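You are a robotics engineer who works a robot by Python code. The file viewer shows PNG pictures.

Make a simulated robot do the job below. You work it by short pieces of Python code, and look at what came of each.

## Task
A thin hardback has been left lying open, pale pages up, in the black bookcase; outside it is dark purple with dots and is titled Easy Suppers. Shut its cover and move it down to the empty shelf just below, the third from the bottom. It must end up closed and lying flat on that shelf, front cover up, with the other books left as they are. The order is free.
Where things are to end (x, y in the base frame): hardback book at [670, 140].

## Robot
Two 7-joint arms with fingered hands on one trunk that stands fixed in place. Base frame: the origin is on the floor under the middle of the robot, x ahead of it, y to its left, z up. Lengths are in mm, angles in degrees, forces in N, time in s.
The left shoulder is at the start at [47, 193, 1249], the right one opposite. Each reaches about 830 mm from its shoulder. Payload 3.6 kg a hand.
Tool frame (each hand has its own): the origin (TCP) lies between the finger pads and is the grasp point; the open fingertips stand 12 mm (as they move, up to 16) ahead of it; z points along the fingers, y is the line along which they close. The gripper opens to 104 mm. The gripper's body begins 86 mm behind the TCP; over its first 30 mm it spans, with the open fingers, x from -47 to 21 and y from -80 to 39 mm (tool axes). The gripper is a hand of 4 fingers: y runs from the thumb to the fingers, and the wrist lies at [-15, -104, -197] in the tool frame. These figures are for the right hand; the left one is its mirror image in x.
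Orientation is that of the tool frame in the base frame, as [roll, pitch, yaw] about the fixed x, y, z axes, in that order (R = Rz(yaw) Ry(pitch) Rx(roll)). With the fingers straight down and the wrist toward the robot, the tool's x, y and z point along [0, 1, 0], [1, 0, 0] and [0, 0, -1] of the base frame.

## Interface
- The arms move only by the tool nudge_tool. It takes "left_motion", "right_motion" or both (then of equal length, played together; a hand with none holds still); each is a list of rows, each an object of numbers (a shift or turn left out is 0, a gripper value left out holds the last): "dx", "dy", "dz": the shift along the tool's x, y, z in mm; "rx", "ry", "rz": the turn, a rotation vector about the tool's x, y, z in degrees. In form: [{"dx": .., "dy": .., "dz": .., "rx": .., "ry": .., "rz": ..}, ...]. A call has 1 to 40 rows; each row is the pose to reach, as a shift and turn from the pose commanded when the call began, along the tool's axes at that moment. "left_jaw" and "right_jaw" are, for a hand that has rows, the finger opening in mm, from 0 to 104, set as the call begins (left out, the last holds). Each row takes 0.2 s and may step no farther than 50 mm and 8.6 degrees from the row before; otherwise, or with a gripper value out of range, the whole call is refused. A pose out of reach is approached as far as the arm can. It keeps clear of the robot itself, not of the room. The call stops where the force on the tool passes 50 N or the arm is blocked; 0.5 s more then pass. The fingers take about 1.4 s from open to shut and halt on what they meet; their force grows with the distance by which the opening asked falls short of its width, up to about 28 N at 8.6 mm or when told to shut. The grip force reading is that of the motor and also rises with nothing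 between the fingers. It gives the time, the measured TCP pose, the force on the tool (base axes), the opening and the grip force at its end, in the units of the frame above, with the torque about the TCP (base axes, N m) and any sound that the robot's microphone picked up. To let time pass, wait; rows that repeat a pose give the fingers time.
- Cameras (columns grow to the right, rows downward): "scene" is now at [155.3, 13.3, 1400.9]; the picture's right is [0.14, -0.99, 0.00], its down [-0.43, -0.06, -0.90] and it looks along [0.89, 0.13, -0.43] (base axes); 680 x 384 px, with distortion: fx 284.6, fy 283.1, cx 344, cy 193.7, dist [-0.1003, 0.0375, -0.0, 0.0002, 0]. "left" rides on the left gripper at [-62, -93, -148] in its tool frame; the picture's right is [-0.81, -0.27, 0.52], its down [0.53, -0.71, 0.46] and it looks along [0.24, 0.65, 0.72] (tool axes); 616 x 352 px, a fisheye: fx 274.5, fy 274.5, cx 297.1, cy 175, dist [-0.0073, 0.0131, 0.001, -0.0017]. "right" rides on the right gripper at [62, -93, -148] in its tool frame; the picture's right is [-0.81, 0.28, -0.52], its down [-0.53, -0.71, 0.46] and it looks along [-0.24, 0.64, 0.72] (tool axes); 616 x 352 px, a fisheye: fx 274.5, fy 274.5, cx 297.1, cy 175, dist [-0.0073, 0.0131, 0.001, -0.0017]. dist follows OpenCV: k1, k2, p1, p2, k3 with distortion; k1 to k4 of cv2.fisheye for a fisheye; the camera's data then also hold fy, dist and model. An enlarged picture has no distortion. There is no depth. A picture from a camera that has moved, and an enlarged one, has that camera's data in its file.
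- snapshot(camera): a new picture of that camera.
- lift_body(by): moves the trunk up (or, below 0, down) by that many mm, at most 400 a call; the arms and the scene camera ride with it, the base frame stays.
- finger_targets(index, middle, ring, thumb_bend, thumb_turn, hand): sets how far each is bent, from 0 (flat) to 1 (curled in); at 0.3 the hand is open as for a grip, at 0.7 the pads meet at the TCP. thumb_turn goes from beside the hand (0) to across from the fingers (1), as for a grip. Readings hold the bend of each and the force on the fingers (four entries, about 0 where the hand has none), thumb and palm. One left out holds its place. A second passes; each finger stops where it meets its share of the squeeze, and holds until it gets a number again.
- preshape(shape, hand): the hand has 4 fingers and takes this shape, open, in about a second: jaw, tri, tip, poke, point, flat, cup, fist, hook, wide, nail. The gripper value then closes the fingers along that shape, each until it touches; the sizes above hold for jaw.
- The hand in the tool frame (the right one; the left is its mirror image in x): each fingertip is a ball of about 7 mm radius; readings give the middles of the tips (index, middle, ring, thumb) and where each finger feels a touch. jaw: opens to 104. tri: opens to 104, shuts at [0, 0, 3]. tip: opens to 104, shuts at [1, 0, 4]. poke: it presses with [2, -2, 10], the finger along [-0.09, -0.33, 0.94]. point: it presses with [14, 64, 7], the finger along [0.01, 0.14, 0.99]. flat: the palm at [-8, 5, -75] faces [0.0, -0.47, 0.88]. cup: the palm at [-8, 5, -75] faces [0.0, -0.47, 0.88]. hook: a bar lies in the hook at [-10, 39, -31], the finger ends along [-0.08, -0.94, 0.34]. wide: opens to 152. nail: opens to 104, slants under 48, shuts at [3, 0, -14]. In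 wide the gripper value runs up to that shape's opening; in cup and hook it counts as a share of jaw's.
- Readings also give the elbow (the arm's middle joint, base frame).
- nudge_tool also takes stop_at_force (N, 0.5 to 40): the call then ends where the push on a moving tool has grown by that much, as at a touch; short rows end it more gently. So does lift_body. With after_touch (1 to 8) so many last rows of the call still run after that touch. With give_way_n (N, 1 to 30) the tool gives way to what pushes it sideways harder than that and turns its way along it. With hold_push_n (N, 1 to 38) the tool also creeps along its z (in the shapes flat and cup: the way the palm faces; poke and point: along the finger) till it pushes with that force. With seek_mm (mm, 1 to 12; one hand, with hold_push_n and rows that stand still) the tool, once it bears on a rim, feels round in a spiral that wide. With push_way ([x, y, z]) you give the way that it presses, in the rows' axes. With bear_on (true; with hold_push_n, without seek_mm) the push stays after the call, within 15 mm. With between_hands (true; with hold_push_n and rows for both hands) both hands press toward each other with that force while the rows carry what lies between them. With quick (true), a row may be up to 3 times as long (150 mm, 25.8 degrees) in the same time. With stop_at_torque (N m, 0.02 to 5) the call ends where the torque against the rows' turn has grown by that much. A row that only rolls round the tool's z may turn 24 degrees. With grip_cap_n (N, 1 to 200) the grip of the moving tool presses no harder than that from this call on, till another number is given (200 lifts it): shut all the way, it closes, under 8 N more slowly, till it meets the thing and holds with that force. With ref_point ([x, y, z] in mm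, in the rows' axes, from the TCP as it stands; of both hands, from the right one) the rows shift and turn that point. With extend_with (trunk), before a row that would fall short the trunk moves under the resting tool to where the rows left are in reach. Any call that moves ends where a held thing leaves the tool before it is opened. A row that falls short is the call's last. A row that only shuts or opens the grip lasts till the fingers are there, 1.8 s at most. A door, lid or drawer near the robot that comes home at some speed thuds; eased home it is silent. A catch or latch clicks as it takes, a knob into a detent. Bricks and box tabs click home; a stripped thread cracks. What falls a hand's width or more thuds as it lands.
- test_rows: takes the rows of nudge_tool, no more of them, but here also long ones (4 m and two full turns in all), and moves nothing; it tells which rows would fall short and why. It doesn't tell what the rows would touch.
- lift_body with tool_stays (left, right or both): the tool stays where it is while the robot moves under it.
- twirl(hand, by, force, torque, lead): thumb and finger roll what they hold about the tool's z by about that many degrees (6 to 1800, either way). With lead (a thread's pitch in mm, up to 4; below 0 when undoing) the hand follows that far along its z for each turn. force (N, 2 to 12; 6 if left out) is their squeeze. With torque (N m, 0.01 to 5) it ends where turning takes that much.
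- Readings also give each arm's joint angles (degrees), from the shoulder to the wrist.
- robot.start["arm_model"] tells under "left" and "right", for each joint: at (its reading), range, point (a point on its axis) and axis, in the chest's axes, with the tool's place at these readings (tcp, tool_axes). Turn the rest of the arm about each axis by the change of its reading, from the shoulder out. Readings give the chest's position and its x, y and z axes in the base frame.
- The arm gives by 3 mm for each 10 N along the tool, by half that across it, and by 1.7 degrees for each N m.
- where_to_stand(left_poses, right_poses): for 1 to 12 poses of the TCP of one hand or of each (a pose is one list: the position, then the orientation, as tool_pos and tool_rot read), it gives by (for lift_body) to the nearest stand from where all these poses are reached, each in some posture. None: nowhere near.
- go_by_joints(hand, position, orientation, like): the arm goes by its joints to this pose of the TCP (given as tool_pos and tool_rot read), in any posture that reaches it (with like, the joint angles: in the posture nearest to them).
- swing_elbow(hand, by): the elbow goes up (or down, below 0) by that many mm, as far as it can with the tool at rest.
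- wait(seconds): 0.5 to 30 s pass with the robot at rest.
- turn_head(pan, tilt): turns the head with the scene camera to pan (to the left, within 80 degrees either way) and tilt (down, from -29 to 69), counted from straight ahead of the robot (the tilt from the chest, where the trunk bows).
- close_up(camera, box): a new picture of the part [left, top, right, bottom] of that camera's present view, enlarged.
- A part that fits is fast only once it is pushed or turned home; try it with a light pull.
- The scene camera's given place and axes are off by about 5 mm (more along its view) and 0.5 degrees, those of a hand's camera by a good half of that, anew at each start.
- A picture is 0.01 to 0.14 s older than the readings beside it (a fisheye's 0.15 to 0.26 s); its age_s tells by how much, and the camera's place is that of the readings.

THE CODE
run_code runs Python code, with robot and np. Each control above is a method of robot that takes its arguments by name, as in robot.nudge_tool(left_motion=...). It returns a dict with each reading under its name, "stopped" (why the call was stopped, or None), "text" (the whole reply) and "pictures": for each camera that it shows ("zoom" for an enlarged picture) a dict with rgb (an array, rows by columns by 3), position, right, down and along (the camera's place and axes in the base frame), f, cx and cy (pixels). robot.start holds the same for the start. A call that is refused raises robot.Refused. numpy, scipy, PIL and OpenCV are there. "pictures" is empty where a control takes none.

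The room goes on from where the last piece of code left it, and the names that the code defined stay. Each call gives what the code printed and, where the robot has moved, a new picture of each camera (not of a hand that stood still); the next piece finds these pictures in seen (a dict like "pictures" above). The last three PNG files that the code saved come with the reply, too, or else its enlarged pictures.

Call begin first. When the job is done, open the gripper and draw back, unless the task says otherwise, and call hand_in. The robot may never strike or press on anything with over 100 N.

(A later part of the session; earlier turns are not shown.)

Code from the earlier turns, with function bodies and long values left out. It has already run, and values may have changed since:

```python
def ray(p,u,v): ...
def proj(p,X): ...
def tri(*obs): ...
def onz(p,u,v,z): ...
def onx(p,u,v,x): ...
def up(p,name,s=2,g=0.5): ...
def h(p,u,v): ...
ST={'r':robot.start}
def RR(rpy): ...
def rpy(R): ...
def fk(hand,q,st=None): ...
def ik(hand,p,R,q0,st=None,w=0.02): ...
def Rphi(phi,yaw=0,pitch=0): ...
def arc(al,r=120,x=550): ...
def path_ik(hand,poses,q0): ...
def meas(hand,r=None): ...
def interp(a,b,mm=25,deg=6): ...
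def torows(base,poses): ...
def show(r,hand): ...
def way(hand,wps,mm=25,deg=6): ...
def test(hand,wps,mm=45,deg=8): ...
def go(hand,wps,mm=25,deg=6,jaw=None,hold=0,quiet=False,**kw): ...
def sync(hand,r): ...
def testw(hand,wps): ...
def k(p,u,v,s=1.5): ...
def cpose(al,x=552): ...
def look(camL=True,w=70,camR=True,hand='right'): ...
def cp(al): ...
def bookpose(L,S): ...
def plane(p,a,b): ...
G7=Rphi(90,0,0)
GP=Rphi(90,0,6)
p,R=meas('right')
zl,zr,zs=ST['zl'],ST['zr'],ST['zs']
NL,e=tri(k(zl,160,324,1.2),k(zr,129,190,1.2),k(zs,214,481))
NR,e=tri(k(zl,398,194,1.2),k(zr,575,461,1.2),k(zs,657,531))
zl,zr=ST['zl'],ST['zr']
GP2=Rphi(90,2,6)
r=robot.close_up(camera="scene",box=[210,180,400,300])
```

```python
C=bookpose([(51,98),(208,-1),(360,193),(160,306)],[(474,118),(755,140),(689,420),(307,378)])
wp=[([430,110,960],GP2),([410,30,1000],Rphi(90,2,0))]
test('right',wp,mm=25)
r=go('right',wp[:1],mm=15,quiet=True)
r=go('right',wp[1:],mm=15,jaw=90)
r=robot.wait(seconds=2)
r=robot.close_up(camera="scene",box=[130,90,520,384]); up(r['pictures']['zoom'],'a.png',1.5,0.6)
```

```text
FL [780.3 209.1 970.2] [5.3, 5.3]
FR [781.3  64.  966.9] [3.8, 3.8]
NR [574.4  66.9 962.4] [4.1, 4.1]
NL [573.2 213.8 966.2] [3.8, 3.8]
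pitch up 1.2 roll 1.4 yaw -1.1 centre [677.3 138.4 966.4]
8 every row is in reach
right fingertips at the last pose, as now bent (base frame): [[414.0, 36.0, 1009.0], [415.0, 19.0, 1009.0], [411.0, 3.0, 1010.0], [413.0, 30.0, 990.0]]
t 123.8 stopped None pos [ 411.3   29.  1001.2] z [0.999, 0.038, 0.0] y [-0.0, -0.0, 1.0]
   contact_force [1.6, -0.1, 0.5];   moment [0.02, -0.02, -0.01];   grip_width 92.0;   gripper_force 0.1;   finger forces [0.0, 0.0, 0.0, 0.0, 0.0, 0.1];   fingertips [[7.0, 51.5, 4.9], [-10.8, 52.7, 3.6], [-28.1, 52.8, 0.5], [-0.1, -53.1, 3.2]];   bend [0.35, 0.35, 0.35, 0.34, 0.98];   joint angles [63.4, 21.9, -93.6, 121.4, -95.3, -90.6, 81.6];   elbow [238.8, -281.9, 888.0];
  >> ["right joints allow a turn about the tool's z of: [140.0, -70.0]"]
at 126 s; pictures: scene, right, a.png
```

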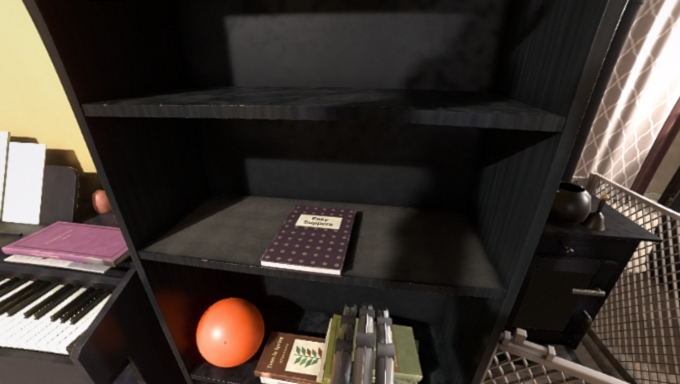

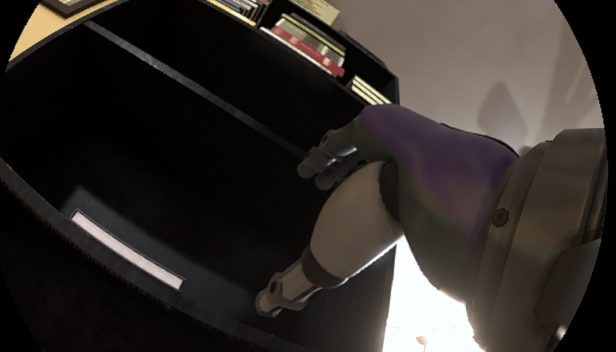

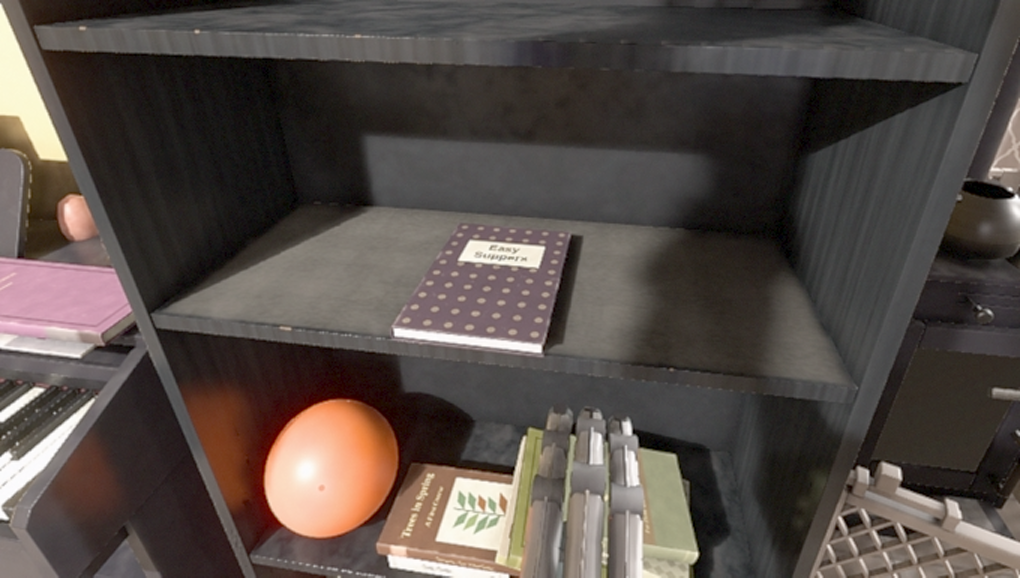

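Request:
hand_in()

```text
Handed in.
```

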